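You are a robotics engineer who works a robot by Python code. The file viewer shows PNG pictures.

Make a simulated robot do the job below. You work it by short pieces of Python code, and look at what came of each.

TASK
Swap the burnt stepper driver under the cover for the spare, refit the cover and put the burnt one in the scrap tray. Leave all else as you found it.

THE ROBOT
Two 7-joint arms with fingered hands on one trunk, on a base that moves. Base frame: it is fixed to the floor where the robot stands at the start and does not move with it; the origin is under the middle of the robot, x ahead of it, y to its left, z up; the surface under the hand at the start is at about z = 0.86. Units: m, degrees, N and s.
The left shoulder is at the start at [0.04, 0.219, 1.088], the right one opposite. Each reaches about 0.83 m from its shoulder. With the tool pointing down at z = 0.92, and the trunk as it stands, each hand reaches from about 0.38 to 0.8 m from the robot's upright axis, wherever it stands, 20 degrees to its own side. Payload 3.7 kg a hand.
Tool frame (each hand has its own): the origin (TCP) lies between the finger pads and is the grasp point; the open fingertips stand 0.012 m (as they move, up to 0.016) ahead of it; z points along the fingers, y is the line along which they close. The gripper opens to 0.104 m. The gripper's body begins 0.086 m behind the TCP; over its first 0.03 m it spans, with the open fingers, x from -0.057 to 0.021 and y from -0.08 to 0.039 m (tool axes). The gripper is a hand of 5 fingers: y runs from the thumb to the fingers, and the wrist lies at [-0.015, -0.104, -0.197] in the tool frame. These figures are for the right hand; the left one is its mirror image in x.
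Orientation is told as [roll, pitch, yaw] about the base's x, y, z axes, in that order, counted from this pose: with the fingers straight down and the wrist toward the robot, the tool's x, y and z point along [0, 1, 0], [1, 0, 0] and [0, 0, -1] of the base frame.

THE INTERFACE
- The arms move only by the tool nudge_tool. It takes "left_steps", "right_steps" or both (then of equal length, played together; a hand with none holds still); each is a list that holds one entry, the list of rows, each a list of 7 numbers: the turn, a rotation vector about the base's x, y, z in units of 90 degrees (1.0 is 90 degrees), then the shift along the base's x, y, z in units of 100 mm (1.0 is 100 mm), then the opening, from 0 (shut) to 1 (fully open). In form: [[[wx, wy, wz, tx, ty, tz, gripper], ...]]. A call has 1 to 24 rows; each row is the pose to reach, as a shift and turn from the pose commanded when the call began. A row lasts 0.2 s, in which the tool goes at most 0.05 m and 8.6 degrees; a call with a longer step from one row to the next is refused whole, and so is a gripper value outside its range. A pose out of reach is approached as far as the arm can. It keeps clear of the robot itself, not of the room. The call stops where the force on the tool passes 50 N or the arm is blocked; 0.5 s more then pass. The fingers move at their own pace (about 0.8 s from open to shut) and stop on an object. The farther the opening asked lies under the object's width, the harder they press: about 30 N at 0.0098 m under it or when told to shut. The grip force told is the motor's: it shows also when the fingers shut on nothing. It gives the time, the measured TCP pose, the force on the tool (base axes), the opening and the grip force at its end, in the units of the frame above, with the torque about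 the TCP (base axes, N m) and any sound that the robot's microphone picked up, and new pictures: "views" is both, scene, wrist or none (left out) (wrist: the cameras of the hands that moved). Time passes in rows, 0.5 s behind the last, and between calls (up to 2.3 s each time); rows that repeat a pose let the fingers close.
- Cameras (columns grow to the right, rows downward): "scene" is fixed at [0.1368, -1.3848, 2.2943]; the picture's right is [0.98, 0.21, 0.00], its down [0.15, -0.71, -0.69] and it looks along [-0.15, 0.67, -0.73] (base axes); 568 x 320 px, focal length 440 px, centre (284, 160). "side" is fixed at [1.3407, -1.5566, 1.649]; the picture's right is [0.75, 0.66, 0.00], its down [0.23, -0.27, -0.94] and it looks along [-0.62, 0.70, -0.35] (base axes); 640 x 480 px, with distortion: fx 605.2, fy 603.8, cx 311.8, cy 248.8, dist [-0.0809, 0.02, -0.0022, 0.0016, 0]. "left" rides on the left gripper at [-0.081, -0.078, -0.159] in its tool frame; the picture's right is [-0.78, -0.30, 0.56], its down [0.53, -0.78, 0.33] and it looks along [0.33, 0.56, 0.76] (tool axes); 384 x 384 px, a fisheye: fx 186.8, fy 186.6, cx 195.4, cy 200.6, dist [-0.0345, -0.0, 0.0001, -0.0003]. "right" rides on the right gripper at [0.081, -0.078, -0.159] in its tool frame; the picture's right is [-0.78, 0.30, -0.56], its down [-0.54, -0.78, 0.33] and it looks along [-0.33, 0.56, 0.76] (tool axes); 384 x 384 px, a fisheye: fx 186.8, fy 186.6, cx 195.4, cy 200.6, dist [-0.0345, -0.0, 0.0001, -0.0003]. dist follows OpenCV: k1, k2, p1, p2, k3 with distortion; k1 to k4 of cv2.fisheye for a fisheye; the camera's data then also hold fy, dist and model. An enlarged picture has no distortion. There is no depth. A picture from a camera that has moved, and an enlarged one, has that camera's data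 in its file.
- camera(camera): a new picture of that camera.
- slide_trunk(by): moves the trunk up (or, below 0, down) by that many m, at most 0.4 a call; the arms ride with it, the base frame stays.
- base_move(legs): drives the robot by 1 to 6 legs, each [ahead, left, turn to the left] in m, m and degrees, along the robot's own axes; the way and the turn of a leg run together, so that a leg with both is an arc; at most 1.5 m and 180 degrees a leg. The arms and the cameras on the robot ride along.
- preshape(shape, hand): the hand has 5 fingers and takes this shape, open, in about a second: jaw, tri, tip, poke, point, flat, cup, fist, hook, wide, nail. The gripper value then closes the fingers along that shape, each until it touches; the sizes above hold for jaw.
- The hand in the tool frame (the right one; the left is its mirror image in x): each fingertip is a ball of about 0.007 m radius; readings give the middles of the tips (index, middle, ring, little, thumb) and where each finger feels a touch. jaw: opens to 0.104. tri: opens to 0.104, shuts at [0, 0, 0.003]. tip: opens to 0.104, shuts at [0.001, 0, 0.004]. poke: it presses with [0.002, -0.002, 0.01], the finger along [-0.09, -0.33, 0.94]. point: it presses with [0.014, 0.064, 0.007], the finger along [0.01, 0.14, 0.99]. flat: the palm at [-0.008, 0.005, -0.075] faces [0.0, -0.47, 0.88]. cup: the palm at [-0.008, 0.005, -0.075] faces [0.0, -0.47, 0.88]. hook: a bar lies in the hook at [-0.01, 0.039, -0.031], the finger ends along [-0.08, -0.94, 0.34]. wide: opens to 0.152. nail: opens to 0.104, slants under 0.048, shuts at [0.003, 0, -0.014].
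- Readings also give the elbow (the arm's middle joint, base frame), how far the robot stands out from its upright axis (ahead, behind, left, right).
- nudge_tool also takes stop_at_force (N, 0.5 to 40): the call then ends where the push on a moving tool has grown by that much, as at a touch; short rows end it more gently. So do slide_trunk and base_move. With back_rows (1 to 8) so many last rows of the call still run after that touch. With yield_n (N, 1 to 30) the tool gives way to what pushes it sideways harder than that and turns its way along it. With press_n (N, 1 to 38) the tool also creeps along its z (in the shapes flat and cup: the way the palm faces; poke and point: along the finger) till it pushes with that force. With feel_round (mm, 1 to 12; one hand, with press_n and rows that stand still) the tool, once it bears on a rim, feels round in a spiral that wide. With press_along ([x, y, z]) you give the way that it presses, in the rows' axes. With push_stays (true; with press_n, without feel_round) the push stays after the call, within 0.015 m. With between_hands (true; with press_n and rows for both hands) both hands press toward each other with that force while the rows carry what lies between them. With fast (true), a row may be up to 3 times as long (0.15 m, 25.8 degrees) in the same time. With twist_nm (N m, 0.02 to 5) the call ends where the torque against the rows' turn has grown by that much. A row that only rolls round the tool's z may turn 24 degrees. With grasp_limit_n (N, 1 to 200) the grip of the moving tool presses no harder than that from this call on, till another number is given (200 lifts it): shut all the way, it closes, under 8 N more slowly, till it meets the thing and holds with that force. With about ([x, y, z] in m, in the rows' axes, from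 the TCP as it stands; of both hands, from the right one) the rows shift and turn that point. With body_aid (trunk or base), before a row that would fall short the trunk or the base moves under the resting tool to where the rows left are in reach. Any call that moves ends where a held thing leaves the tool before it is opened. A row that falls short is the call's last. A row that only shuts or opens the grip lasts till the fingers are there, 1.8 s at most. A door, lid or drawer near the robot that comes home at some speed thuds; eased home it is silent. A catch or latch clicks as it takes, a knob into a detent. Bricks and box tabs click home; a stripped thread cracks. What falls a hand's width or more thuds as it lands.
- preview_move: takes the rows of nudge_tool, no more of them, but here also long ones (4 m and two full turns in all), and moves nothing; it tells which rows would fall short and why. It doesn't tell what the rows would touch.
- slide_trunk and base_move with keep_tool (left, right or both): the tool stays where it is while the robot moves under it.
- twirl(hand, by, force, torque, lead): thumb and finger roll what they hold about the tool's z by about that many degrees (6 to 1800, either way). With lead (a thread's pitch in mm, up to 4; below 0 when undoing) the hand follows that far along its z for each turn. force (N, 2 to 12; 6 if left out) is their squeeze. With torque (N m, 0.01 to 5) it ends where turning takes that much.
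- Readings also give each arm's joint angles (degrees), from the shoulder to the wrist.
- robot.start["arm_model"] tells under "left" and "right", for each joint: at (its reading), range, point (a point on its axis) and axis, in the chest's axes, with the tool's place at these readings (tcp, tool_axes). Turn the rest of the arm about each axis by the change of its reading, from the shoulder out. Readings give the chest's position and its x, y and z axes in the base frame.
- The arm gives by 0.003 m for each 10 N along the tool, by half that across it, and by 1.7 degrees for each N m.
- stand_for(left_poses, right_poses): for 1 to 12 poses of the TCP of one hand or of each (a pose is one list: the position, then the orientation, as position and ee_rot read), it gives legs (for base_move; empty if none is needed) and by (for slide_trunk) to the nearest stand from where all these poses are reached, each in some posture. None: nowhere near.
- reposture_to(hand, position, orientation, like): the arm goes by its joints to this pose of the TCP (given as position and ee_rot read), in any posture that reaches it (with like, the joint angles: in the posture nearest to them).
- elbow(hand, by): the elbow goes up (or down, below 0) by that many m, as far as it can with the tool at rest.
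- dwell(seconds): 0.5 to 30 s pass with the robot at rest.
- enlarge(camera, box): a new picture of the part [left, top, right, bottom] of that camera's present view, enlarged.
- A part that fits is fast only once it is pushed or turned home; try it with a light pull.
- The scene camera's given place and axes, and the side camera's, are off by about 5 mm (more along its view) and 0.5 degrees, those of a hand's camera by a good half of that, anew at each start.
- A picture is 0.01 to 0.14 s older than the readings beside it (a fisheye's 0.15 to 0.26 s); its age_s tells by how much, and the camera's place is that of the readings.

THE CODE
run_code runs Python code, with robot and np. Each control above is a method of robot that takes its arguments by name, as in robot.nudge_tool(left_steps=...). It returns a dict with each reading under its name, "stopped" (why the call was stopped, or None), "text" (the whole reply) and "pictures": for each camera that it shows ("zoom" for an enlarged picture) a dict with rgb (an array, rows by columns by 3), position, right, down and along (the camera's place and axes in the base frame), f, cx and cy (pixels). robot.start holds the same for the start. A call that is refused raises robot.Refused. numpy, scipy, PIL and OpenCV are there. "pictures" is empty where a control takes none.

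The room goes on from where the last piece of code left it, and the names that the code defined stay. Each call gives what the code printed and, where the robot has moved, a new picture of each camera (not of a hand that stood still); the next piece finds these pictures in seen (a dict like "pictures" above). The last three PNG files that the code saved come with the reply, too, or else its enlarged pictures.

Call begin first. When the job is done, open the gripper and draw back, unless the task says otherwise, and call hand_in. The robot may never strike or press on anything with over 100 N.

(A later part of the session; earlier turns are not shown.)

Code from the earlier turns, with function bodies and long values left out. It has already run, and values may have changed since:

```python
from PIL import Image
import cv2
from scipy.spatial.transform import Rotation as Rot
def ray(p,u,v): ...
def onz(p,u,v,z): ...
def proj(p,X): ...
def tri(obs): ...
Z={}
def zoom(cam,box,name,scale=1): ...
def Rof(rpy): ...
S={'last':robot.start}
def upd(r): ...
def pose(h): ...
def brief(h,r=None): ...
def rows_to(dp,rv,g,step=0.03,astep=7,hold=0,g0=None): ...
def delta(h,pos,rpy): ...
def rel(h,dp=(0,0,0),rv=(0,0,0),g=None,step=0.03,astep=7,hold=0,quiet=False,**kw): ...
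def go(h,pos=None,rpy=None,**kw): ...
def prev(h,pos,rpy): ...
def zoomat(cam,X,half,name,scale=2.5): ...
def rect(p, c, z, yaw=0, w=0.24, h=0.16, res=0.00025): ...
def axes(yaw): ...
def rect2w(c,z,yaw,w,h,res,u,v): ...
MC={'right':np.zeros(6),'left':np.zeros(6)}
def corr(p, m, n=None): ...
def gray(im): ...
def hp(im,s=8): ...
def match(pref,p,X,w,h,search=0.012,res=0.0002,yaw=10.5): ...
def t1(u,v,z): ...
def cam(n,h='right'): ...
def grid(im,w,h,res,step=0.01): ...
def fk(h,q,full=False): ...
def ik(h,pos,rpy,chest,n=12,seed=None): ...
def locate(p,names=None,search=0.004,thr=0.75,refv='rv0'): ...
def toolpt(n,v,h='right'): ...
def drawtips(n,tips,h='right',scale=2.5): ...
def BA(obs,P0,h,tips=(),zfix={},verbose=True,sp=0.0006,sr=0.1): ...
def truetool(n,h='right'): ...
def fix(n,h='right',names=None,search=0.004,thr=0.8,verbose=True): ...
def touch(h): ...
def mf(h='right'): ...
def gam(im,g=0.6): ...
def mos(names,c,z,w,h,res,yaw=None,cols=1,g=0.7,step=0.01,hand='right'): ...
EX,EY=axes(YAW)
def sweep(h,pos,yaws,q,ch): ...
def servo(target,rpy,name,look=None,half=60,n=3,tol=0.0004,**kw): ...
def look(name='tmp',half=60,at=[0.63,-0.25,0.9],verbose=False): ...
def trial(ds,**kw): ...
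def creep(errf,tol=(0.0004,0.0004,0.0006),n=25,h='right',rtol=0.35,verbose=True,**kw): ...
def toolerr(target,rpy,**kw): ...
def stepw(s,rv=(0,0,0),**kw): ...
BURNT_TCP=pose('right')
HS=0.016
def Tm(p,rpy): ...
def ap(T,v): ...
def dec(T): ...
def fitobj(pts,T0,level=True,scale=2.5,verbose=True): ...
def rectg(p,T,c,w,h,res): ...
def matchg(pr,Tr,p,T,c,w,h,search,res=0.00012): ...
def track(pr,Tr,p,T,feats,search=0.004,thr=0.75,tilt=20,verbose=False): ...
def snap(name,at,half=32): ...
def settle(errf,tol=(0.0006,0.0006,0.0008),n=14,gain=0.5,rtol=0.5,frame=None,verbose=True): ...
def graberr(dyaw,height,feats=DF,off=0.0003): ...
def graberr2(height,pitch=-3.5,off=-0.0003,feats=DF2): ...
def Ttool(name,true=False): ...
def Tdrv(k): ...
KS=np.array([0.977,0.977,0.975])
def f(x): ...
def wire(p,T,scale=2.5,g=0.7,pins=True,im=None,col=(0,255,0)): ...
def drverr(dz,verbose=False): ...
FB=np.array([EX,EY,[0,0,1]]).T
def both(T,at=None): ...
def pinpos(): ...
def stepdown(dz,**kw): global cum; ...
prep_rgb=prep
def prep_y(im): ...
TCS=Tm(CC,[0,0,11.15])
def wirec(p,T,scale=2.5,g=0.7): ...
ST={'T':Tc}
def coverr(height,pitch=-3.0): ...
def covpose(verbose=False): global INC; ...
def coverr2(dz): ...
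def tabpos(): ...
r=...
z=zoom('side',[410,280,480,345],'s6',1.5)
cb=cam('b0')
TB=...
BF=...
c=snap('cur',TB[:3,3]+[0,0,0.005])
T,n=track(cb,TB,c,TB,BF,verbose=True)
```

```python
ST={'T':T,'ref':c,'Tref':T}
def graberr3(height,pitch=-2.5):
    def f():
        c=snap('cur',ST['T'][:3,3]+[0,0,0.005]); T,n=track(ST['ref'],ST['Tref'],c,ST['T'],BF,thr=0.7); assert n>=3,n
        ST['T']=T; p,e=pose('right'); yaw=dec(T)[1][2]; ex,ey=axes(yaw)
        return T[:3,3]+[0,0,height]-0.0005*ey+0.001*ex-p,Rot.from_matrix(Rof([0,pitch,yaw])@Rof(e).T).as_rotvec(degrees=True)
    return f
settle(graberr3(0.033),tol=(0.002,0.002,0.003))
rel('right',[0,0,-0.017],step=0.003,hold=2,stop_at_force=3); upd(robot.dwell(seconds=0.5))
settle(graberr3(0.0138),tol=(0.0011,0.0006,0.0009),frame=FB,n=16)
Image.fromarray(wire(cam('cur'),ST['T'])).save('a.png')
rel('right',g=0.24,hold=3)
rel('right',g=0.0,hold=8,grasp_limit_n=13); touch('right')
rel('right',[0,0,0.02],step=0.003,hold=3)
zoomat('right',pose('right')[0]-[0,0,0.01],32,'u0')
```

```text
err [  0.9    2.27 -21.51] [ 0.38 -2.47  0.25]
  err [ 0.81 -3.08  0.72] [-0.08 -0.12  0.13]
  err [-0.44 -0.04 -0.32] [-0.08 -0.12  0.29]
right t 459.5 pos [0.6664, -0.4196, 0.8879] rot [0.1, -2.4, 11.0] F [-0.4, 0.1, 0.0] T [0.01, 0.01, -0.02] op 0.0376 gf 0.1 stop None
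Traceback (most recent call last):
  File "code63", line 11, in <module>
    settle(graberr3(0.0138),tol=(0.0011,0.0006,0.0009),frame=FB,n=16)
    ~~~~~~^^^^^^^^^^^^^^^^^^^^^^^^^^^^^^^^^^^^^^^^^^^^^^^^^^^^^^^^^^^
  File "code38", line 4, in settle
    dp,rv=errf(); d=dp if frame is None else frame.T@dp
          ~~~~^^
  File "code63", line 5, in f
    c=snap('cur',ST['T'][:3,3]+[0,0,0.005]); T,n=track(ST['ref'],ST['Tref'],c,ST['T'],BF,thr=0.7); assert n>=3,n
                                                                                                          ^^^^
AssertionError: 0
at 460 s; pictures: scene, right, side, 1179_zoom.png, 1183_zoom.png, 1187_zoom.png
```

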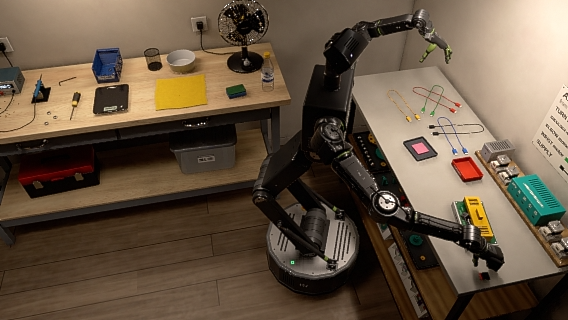

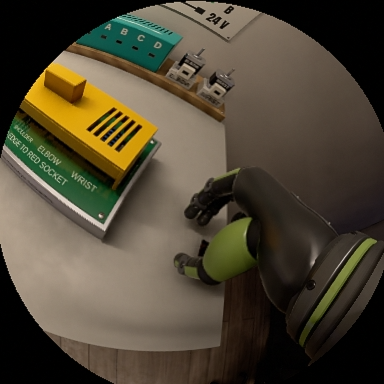

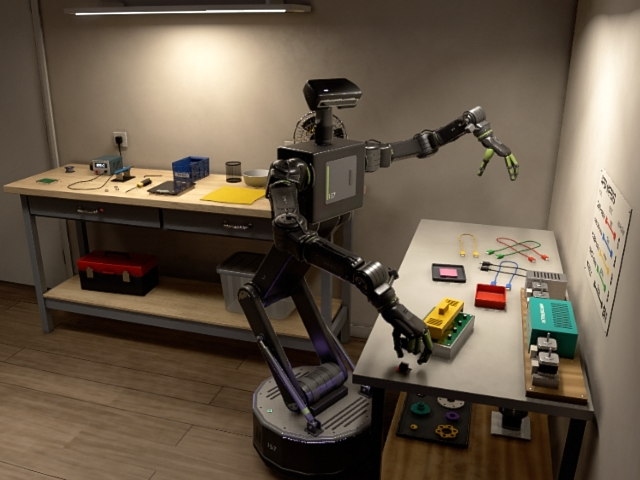

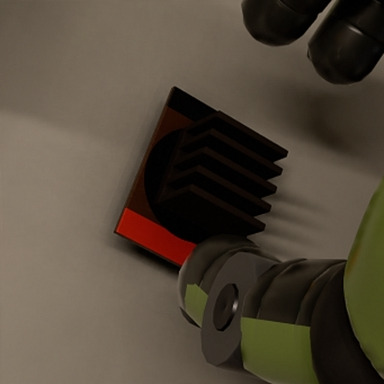

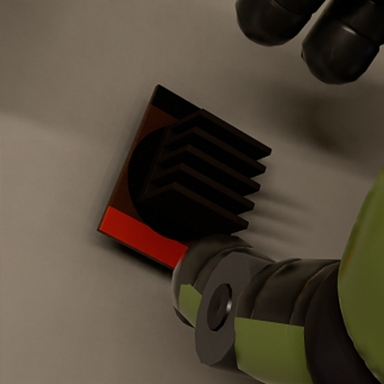

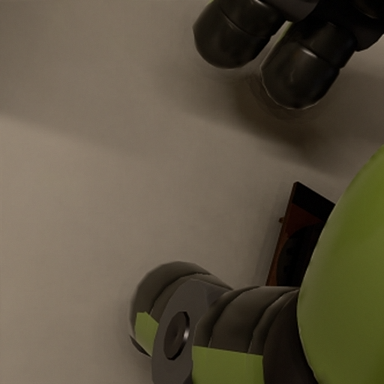

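```python
print(S['last']['text'])
zoom('side',[380,335,440,385],'s6',1.5)
zoom('scene',[465,245,505,290],'s7',2)
```

```text
clock: 460.0
left_position: [0.4469, 0.4534, 1.153]
left_ee_rot: [-0.1, -0.1, 10.1]
left_contact_force: [-0.1, -0.3, 0.4]
left_mean force: [-0.02, -0.19, 0.01]
left_torque: [0.01, 0.01, 0.01]
left_opening: 0.1036
left_gripper_force: 0.0
left_shape: jaw
left_fingertips: [[-0.0057, 0.0579, 0.0036], [0.0108, 0.0596, 0.004], [0.0284, 0.0599, -0.0001], [0.044, 0.0569, -0.0185], [-0.0002, -0.0595, 0.0025]]
left_joint angles: [88.3, 82.8, -58.0, 104.0, -101.6, 87.0, -151.3]
left_elbow: [0.0978, 0.533, 1.2052]
right_position: [0.6665, -0.4199, 0.8877]
right_ee_rot: [0.1, -2.4, 11.0]
right_contact_force: [0.1, 0.2, 0.5]
right_mean force: [-0.45, 0.17, -0.08]
right_torque: [0.01, 0.0, -0.02]
right_opening: 0.0376
right_gripper_force: 0.0
right_shape: tri
right_fingertips: [[0.009, 0.0248, 0.0041], [-0.0077, 0.0266, 0.0037], [-0.0255, -0.0071, -0.0553], [-0.036, -0.0083, -0.0626], [0.0006, -0.0273, 0.0032]]
right_joint angles: [70.4, 44.5, -71.6, 44.2, 88.8, -44.9, -18.2]
right_elbow: [0.2695, -0.4257, 1.1223]
trunk travel left (down, up): [-0.431, 0.041]
robot x, y, heading: [0.0011, 0.0013, 0.0]
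stands out: [0.731, 0.32, 0.595, 0.505]
chest position: [0.0029, 0.0011, 1.1959]
chest axes: [[1.0, 0.0, -0.0022], [0.0, 1.0, -0.0003], [0.0022, 0.0003, 1.0]]
s6 9.41 times; it has an f, cx and cy of its own (480, 640, 3)
s7 7.11 times; it has an f, cx and cy of its own (320, 568, 3)
at 460 s; pictures: s6.png, s7.png
```

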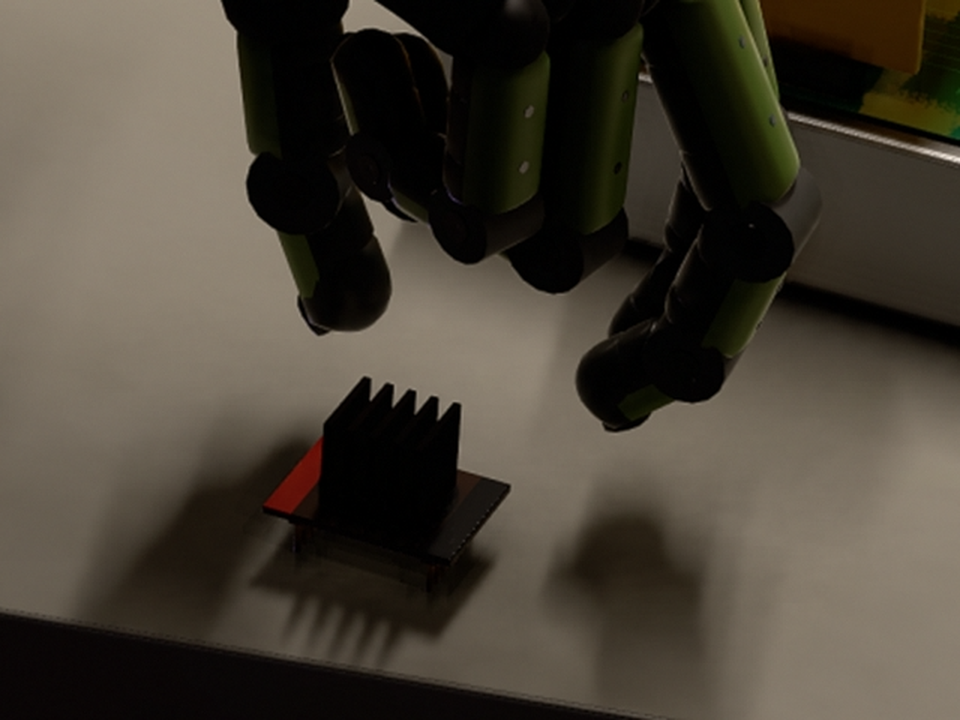

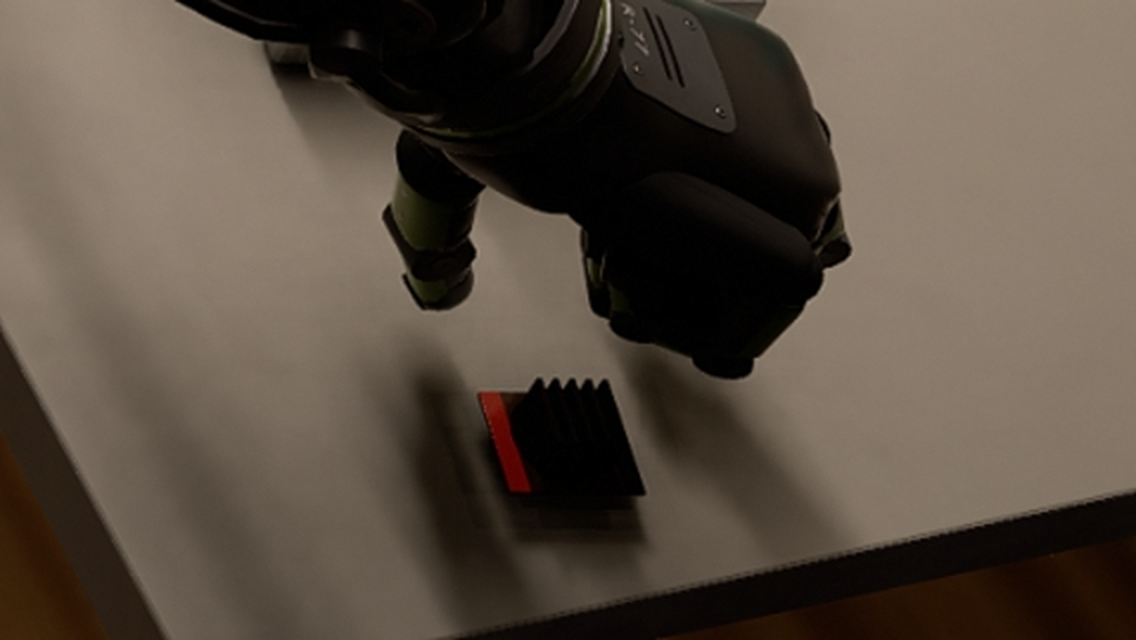

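```python
s_=corr(Z['s6'],MC['side'])
pts=[((-17,-14,0),(263,508)),((17,-14,0),(450,560)),((17,14,0),(510,484))]
X=np.mean([onz(s_,b[0]/1.5,b[1]/1.5,0.8715)-(a[0]*0.977*EX+a[1]*0.977*EY)/1000 for a,b in pts],0); print(X)
rel('right',[0,0,0.04],step=0.006)
go('right',[X[0],X[1],0.925],[0,-2.5,11],step=0.008,hold=2); upd(robot.dwell(seconds=0.5))
Tg=Tm(X,[0,0,10]); c=snap('cur',X+[0,0,0.005]); T,n=track(ST['ref'],ST['Tref'],c,Tg,BF,search=0.01,verbose=True)
Image.fromarray(wire(c,T)).save('a.png')
```

```text
[ 0.6685 -0.4538  0.8715]
right t 461.9 pos [0.6671, -0.4208, 0.9273] rot [0.1, -2.4, 11.0] F [-0.6, 0.1, -1.0] T [-0.02, 0.02, 0.01] op 0.0376 gf 0.1 stop None
right t 463.7 pos [0.6682, -0.4533, 0.9249] rot [0.1, -2.4, 11.0] F [-0.2, -0.4, 0.7] T [-0.03, -0.02, -0.03] op 0.0376 gf 0.0 stop None
track 5 [1.   0.99 0.99 0.94 0.99] res 0.37 [ 0.6712 -0.457   0.8712] [ 0.01 -0.02 10.72]
at 464 s; pictures: scene, right, side, a.png
```

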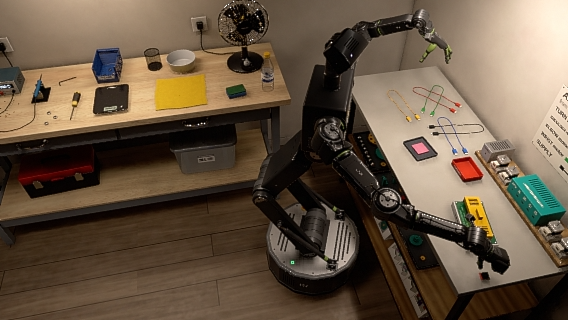

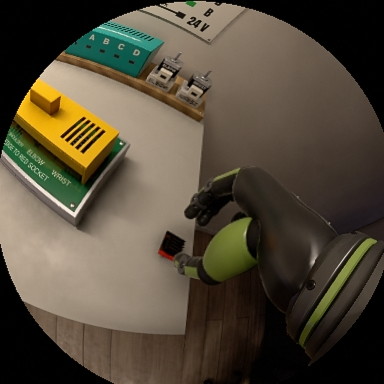

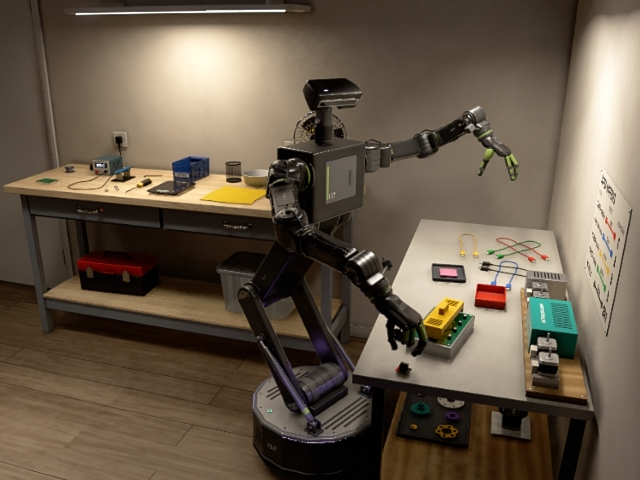

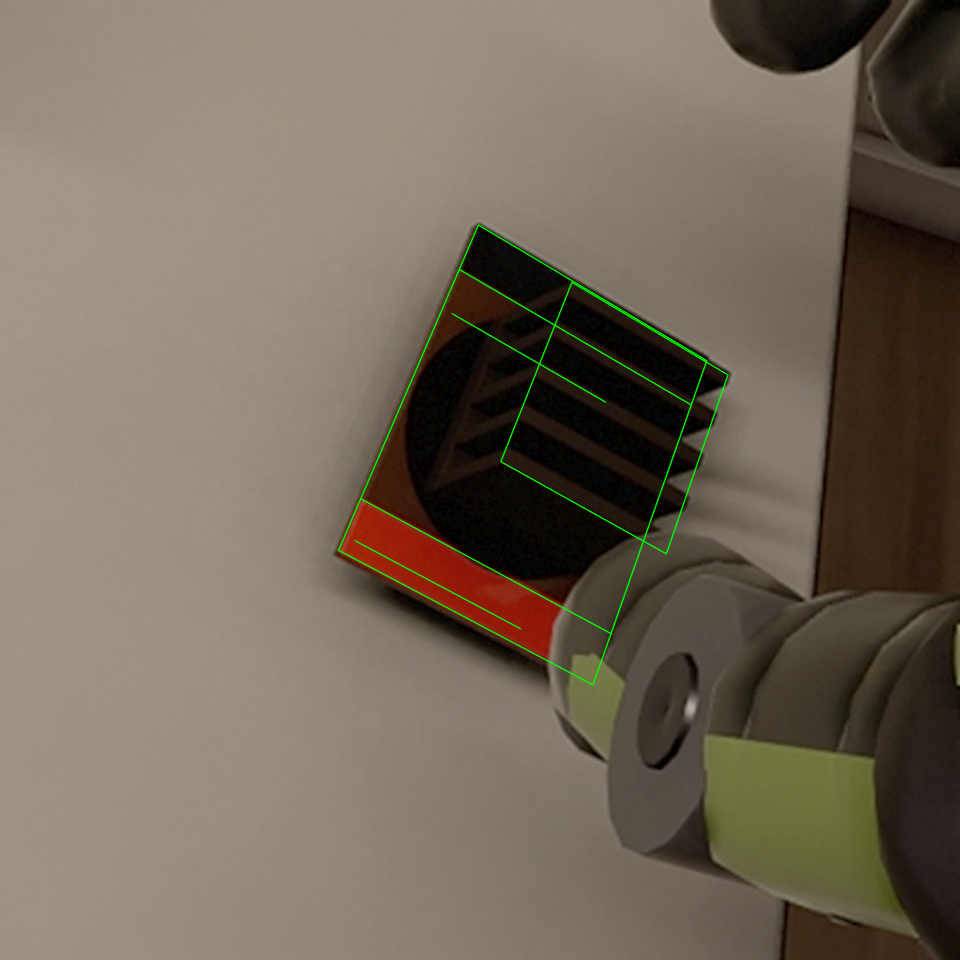

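```python
ST['T']=T
settle(graberr3(0.033),tol=(0.002,0.002,0.003))
rel('right',[0,0,-0.017],step=0.003,hold=2,stop_at_force=3); upd(robot.dwell(seconds=0.5))
settle(graberr3(0.0138),tol=(0.0011,0.0006,0.0009),frame=FB,n=16)
Image.fromarray(wire(cam('cur'),ST['T'])).save('a.png')
rel('right',g=0.0,hold=8,grasp_limit_n=13); touch('right')
rel('right',[0,0,0.012],step=0.003,hold=3)
zoomat('right',pose('right')[0]-[0,0,0.01],32,'u0')
```

```text
err [  3.96  -4.14 -20.93] [-0.08 -0.12 -0.21]
  err [-3.05 -2.6  -0.27] [-0.08 -0.12 -0.11]
  err [ 0.74  0.69 -0.61] [-0.08 -0.12 -0.16]
right t 469.7 pos [0.671, -0.4584, 0.888] rot [0.1, -2.4, 11.0] F [-0.2, 0.7, 0.4] T [0.01, 0.03, 0.02] op 0.0376 gf 0.0 stop None
  err [-0.5   1.5  -2.66] [-0.08 -0.12 -0.06]
  err [0.64 1.56 0.55] [-0.08 -0.12 -0.17]
  err [-0.23 -1.98 -2.05] [-0.08 -0.12 -0.17]
  err [ 0.93 -0.39  0.04] [-0.08 -0.12 -0.16]
right t 477.6 pos [0.6696, -0.4574, 0.885] rot [0.1, -2.4, 11.0] F [-0.2, -0.2, 0.3] T [0.04, -0.01, 0.0] op 0.0145 gf 12.8 stop None
    right_touch [[0.0074, 0.0084, 0.0041], [-0.009, 0.0081, 0.0032], None, None, [0.0, -0.0101, 0.0033]]
   left_mean force: [-0.12, 0.05, -0.12]
   right_mean force: [0.14, -0.03, 0.06]
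   right_fingertips: [[0.0079, 0.0133, 0.0041], [-0.0097, 0.013, 0.0048], [-0.0257, -0.0049, -0.065], [-0.0362, -0.0061, -0.0708], [-0.0002, -0.0145, 0.0025]]
   right_touch: [[0.0074, 0.0084, 0.0041], [-0.009, 0.0081, 0.0032], -, -, [0.0, -0.0101, 0.0033]]
   right joints allow a turn about the tool's z of: [90.0, 0.0]
right t 479.1 pos [0.6717, -0.459, 0.8983] rot [0.1, -2.8, 11.0] F [0.0, -0.2, -0.1] T [-0.02, -0.03, 0.0] op 0.0145 gf 13.2 stop None
    right_touch [[0.0074, 0.0084, 0.0036], [-0.0087, 0.0074, 0.0031], None, None, [0.0002, -0.0093, 0.0028]]
u0 5.59 times; it has an f, cx and cy of its own (384, 384, 3)
at 479 s; pictures: scene, right, side, a.png, u0.png
```

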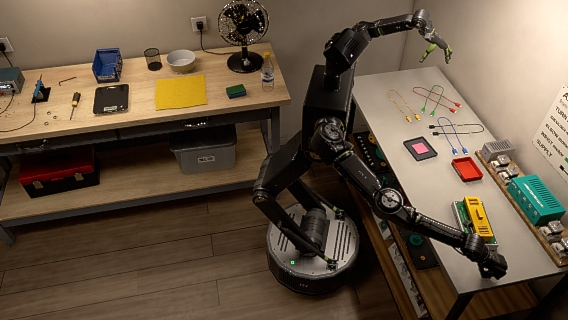

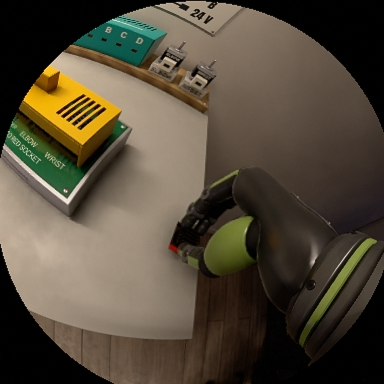

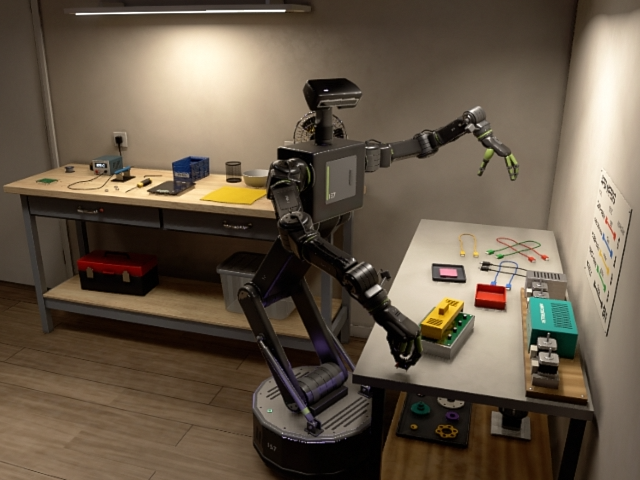

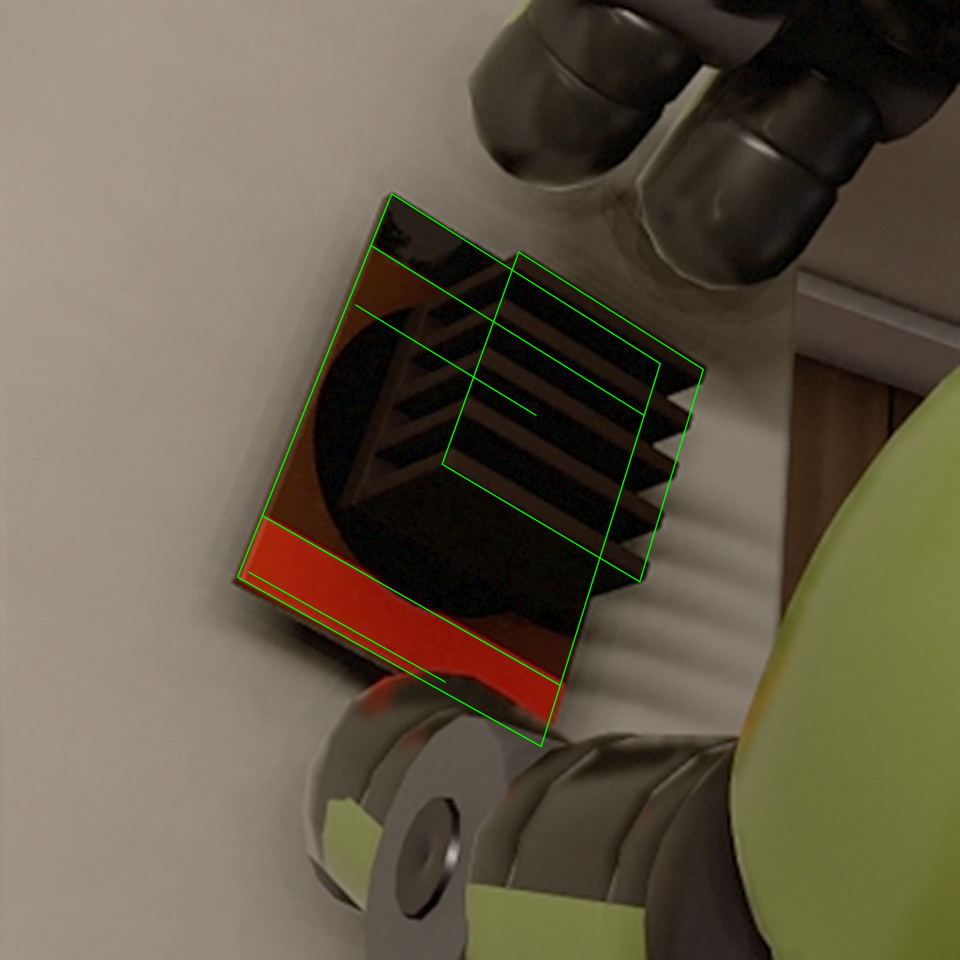

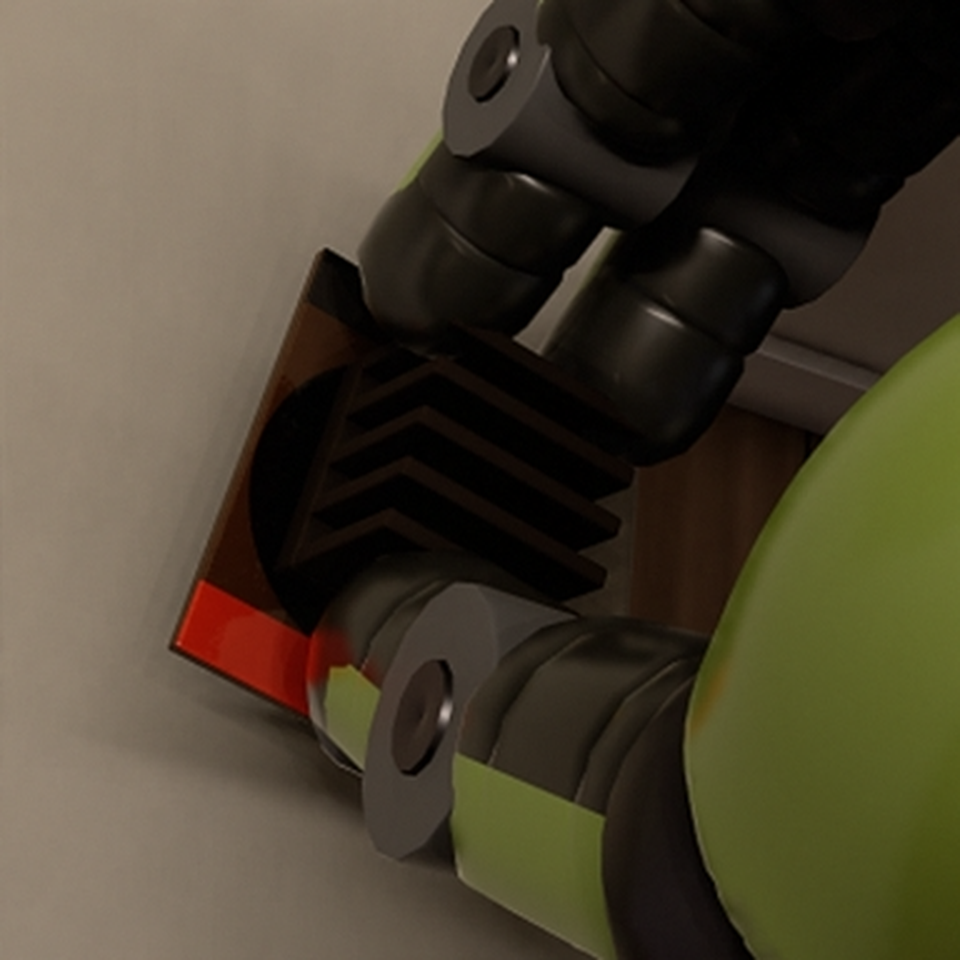

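```python
go('right',[0.655,-0.43,1.02],[0,-2.5,11],step=0.012)
go('right',[0.59,-0.04,1.02],[0,-2.5,22],step=0.02); print(S['last']['right_joint angles'])
go('right',[0.59,-0.04,0.97],[0,-2.5,22],step=0.012,hold=2); upd(robot.dwell(seconds=0.5))
zoomat('right',[0.62,0.03,0.88],55,'tr0')
zoom('side',[465,272,515,318],'s6',1.5)
```

```text
right t 481.9 pos [0.655, -0.4296, 1.0206] rot [0.0, -2.2, 10.9] F [-0.9, 0.9, 0.5] T [0.0, 0.02, -0.01] op 0.0143 gf 12.7 stop None
    right_touch [[0.0078, 0.0082, 0.0034], [-0.009, 0.0089, 0.0025], None, None, [-0.0002, -0.0097, 0.0031]]
right t 486.9 pos [0.5871, -0.0414, 1.0168] rot [-0.1, -2.6, 22.1] F [-0.2, 0.0, -0.1] T [0.01, 0.02, 0.0] op 0.0137 gf 13.4 stop None
    right_touch [[0.0079, 0.0084, 0.0043], [-0.0081, 0.0085, 0.0021], None, None, [0.0001, -0.0104, 0.0026]]
[85.8, 27.3, -81.5, 89.9, 59.6, -66.5, 44.1]
right t 488.1 pos [0.5901, -0.038, 0.974] rot [-0.1, -2.6, 22.1] F [0.6, -0.5, -0.4] T [0.03, -0.01, -0.01] op 0.0137 gf 12.7 stop None
    right_touch [[0.0074, 0.0079, 0.0041], [-0.0077, 0.0083, 0.002], None, None, [0.0002, -0.0104, 0.003]]
tr0 2.92 times; it has an f, cx and cy of its own (384, 384, 3)
s6 10.27 times; it has an f, cx and cy of its own (480, 640, 3)
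at 489 s; pictures: scene, right, side, tr0.png, s6.png
```

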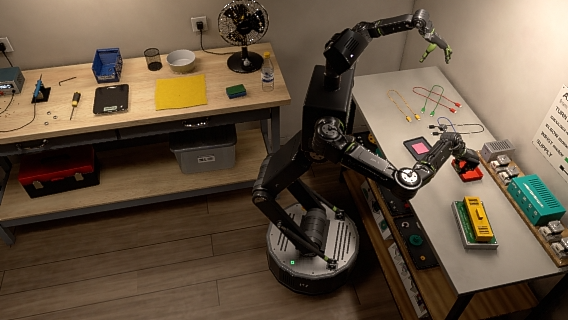

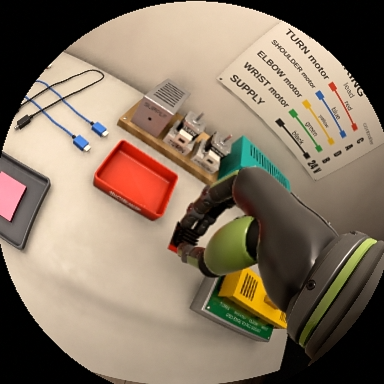

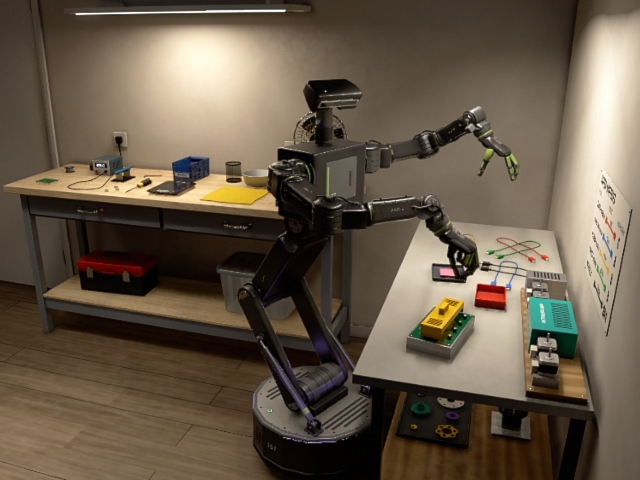

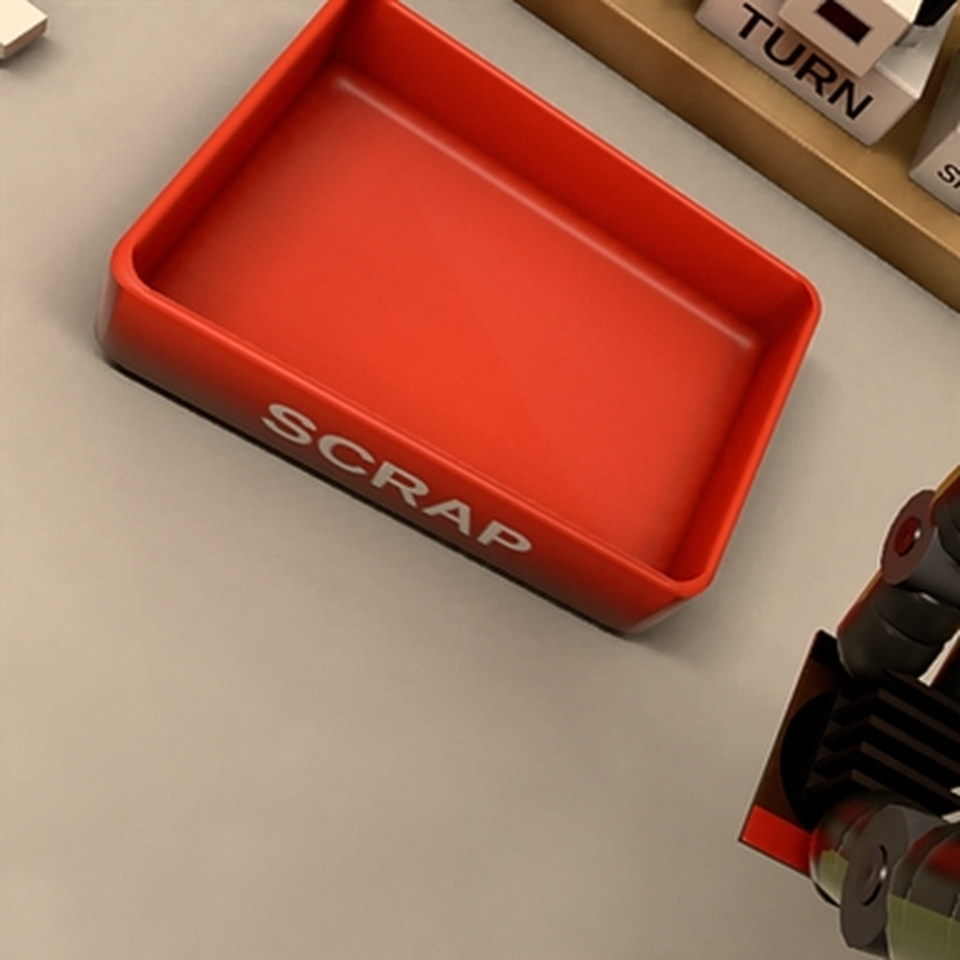

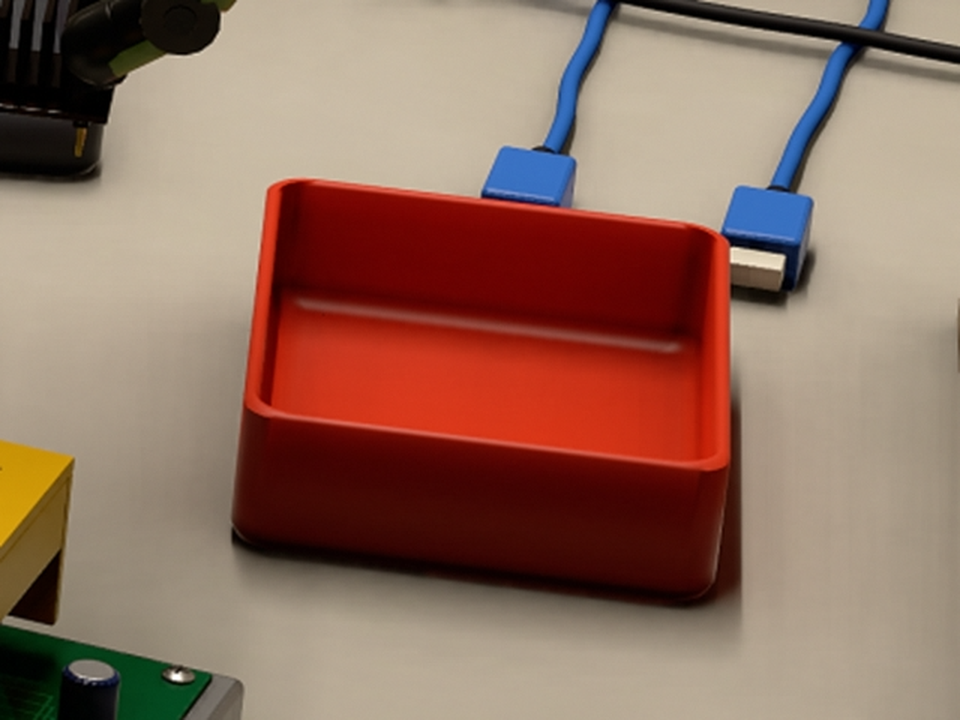

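```python
s_=corr(Z['s6'],MC['side']); c=cam('tr0')
C_=[]
for a,b in [((115,265),(275,183)),((702,590),(250,408)),((818,295),(722,464))]:
    X,r=tri([(c,a[0]/2.5,a[1]/2.5),(s_,b[0]/1.5,b[1]/1.5)]); print(X,r); C_.append(X)
TC=(C_[0]+C_[2])/2; d=C_[2]-C_[1]; ty=np.degrees(np.arctan2(d[1],d[0])); print(TC,ty,np.linalg.norm(d),np.linalg.norm(C_[0]-C_[1]))
tex,tey=axes(ty); tg=TC-0.003*tex
prev('right',[tg[0],tg[1],0.89],[0,-2.5,ty])
go('right',[tg[0],tg[1],0.955],[0,-2.5,ty],step=0.012,hold=2)
go('right',[tg[0],tg[1],0.915],[0,-2.5,ty],step=0.006,hold=2); upd(robot.dwell(seconds=0.5))
zoomat('right',[TC[0],TC[1],0.885],55,'tr1')
zoom('side',[460,262,525,318],'s7',1.5)
```

```text
[0.5794 0.0968 0.8904] [0.0022, 0.0022]
[ 0.6273 -0.0076  0.8916] [0.0021, 0.0021]
[0.7039 0.0284 0.8906] [0.0007, 0.0007]
[0.6416 0.0626 0.8905] 25.221583638592897 0.08464734777975474 0.11490914553335722
every row is in reach
right fingertips at the last pose, as now bent (base frame): [[0.647, 0.074, 0.885], [0.655, 0.059, 0.886], [0.645, 0.035, 0.953], [0.648, 0.023, 0.959], [0.627, 0.055, 0.885]]
right t 491.2 pos [0.638, 0.0612, 0.9543] rot [0.2, -2.5, 25.2] F [-0.2, 0.2, 0.1] T [-0.02, 0.03, 0.01] op 0.0138 gf 13.1 stop None
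    right_touch [[0.0096, 0.0081, 0.0032], [-0.0071, 0.0082, 0.0033], None, None, [0.0001, -0.0099, 0.003]]
right t 493.3 pos [0.6405, 0.0603, 0.9142] rot [0.2, -2.5, 25.2] F [-0.1, 0.3, -0.2] T [0.04, 0.0, -0.02] op 0.0138 gf 13.5 stop None
    right_touch [[0.0095, 0.0082, 0.0029], [-0.0083, 0.008, 0.0033], None, None, [0.0003, -0.0096, 0.0033]]
tr1 3.02 times; it has an f, cx and cy of its own (384, 384, 3)
s7 8.44 times; it has an f, cx and cy of its own (480, 640, 3)
at 494 s; pictures: scene, right, side, tr1.png, s7.png
```

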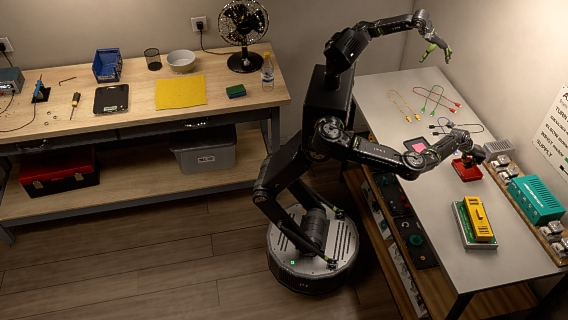

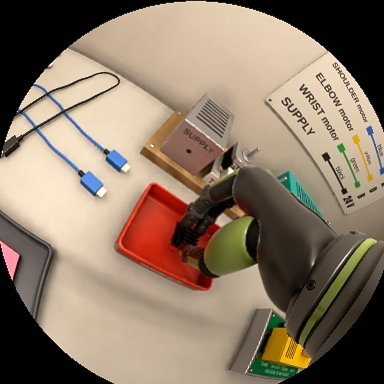

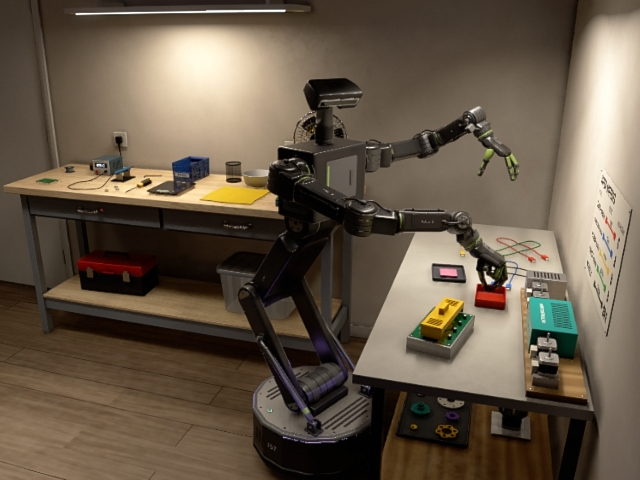

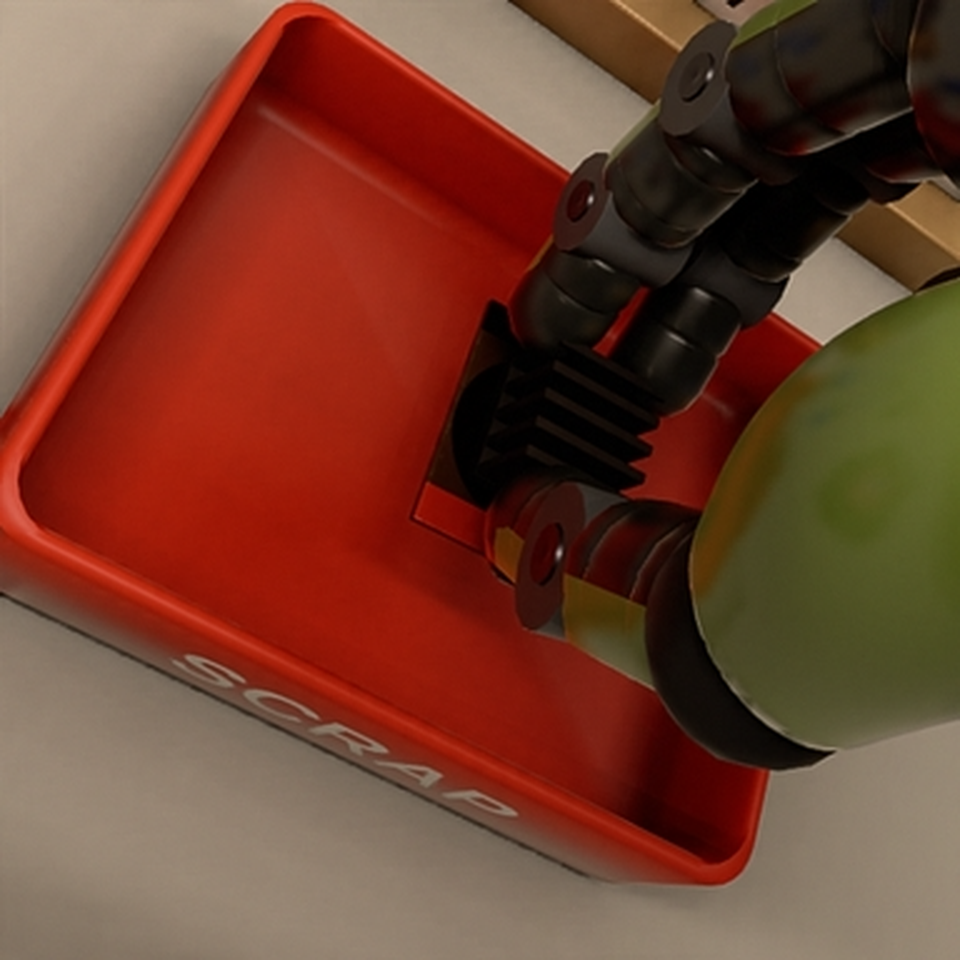

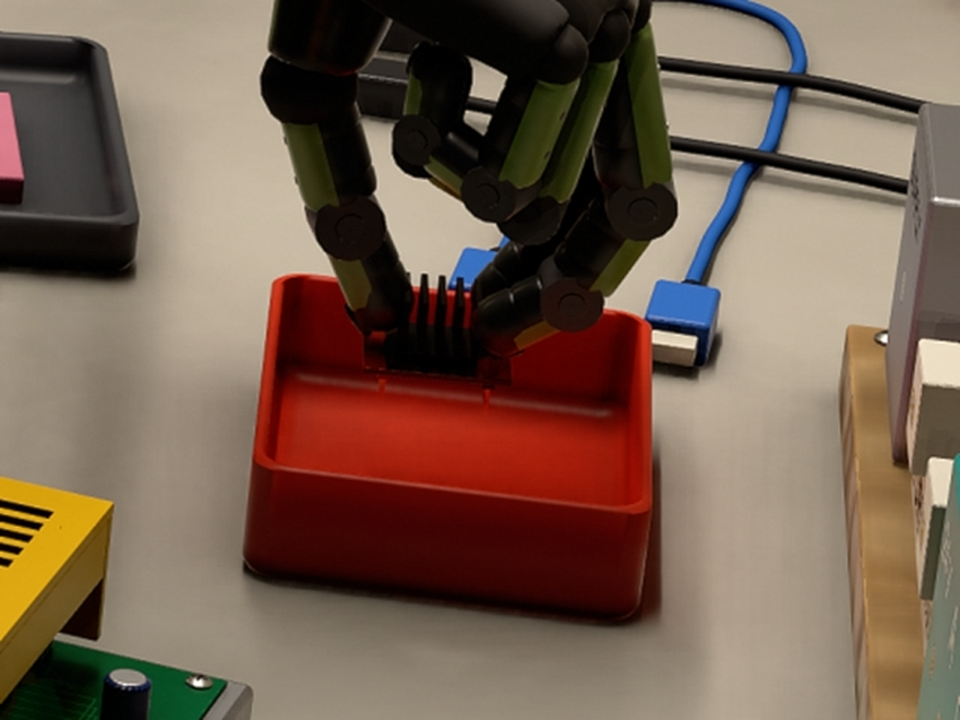

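```python
r=rel('right',[0,0,-0.031],step=0.0013,stop_at_force=2.5)
rel('right',hold=3); print(mf())
zoom('side',[460,262,525,318],'s7',1.5)
if pose('right')[0][2]<0.892:
    rel('right',g=0.26,hold=5,grasp_limit_n=200)
    rel('right',[0,0,0.07],step=0.007,hold=2); upd(robot.dwell(seconds=0.5))
    zoomat('right',[TC[0],TC[1],0.875],50,'tr1')
```

```text
right t 498.8 pos [0.6408, 0.061, 0.8879] rot [0.2, -2.5, 25.2] F [0.5, -0.2, 1.5] T [0.02, 0.02, -0.01] op 0.0142 gf 12.8 stop stopped in row 22 (right hand): the force on the tool changed by as much as was asked; the commanded pose now lies on the row's line, as far along as the tool got
    right_touch [[0.0086, 0.0077, 0.0028], [-0.008, 0.0079, 0.0036], None, None, [0.0, -0.0089, 0.0023]]
right t 499.6 pos [0.6407, 0.0609, 0.8879] rot [0.1, -2.5, 25.2] F [0.5, 0.2, 0.2] T [-0.02, -0.01, -0.03] op 0.0142 gf 12.9 stop None
    right_touch [[0.0091, 0.0078, 0.003], [-0.0074, 0.0084, 0.0028], None, None, [-0.0002, -0.0108, 0.0034]]
[0.05 0.49 1.02]
s7 8.44 times; it has an f, cx and cy of its own (480, 640, 3)
right t 501.6 pos [0.6408, 0.0608, 0.8876] rot [0.1, -2.5, 25.2] F [-0.4, 0.1, 0.0] T [0.03, -0.02, 0.0] op 0.0284 gf 0.1 stop None
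right t 504.1 pos [0.6422, 0.0611, 0.9591] rot [0.1, -2.6, 25.3] F [0.1, -0.1, -0.4] T [0.0, 0.0, 0.0] op 0.0284 gf 0.1 stop None
tr1 3.13 times; it has an f, cx and cy of its own (384, 384, 3)
at 505 s; pictures: scene, right, side, s7.png, tr1.png
```

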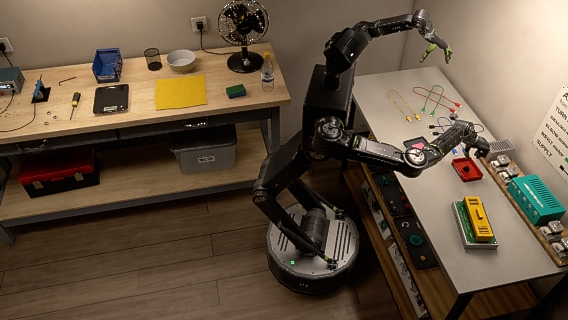

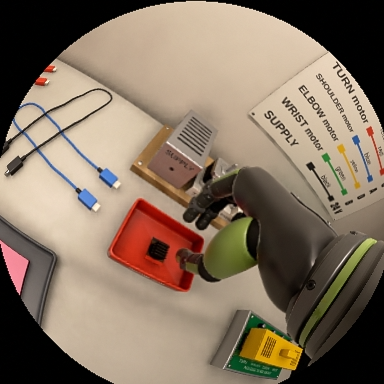

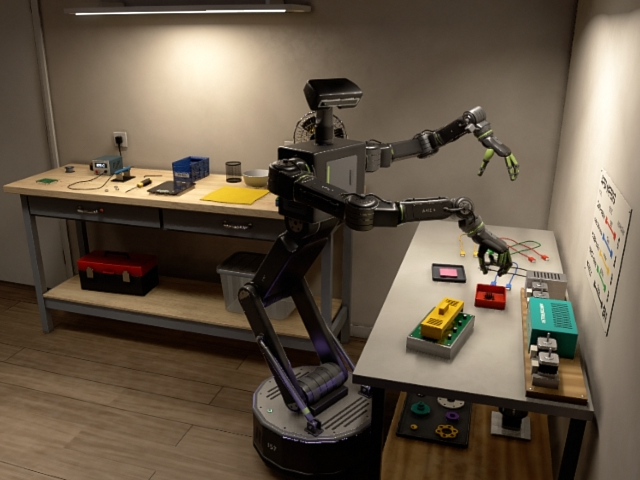

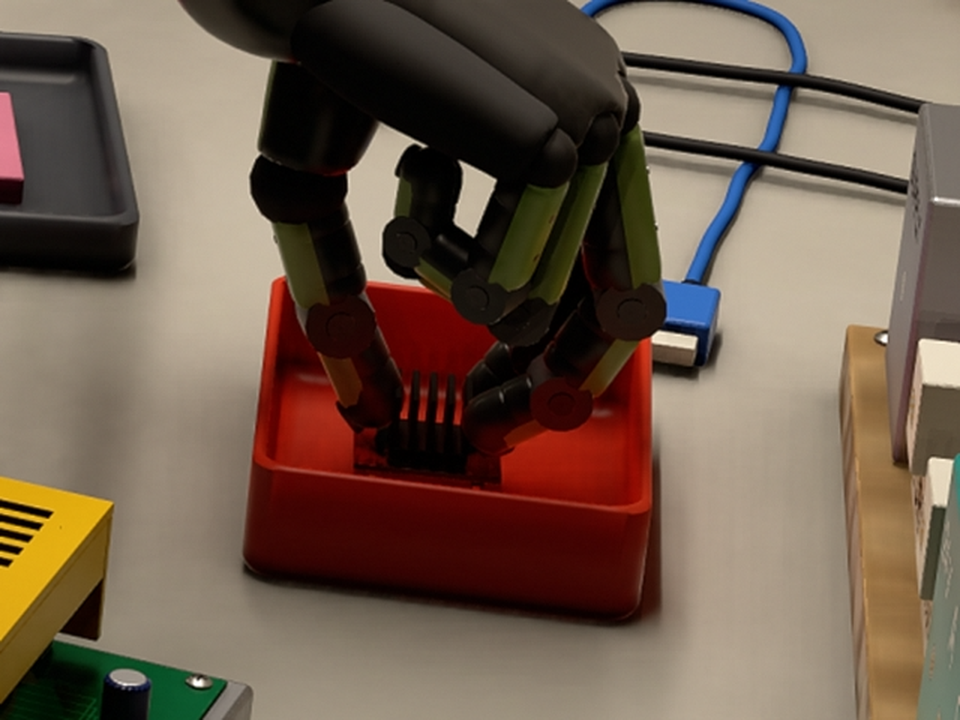

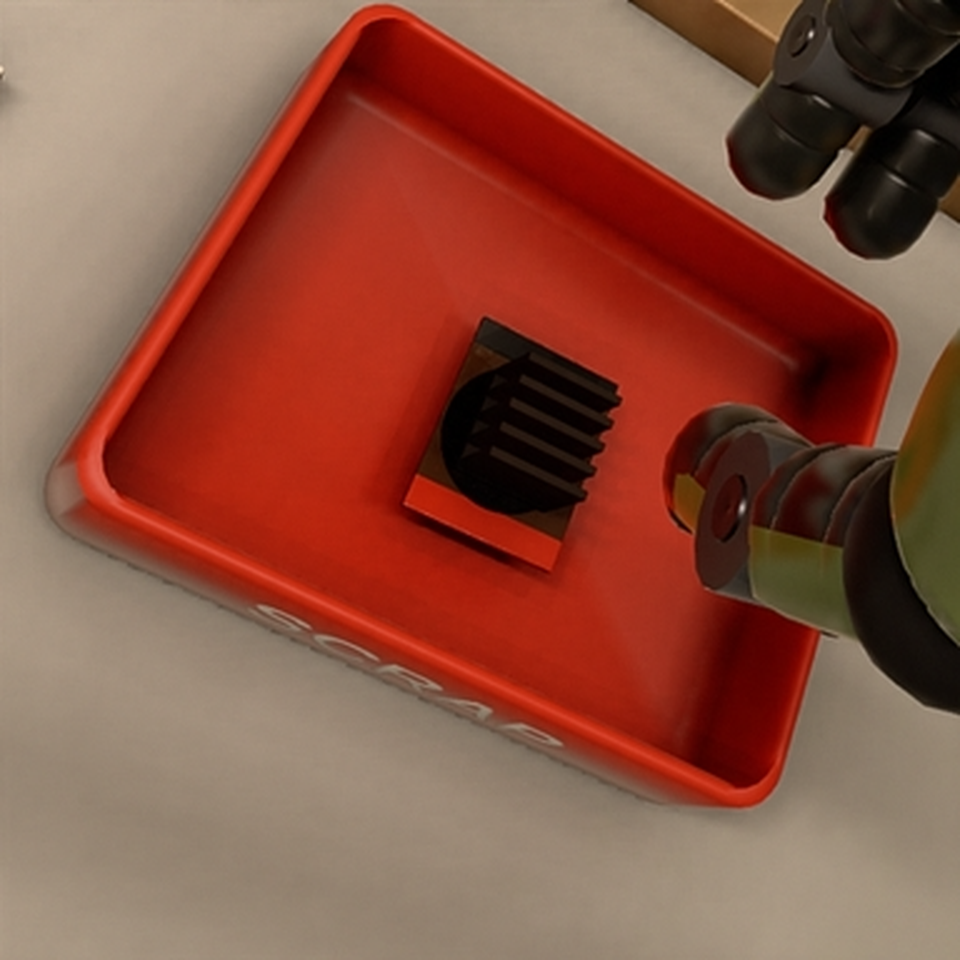

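```python
rel('right',[-0.02,0,0.12])
go('right',[0.47,-0.33,1.12],[0,0,10],g=1.0,hold=3)
upd(robot.dwell(seconds=3))
a=robot.start['pictures']['side']['rgb']; b=robot.camera(camera='side')['pictures']['side']['rgb']
cr=lambda im: cv2.resize(im[215:415,345:605],None,fx=2.5,fy=2.5,interpolation=cv2.INTER_CUBIC)
Image.fromarray(np.hstack([cr(a),cr(b)])).save('a.png')
zoom('side',[390,240,530,370],'s6',1.5)
zoom('side',[395,285,495,365],'s7',1.5)
```

```text
right t 506.1 pos [0.621, 0.0606, 1.0791] rot [0.0, -2.6, 25.3] F [0.4, -0.3, 0.1] T [0.0, 0.0, 0.02] op 0.0284 gf 0.0 stop None
right t 510.3 pos [0.4708, -0.3301, 1.1223] rot [0.3, 0.3, 10.0] F [-0.4, 0.0, 0.3] T [-0.04, 0.0, 0.03] op 0.0984 gf 0.1 stop None
s6 3.63 times; it has an f, cx and cy of its own (480, 640, 3)
s7 5.89 times; it has an f, cx and cy of its own (480, 640, 3)
at 513 s; pictures: scene, right, side, a.png, s6.png, s7.png
```

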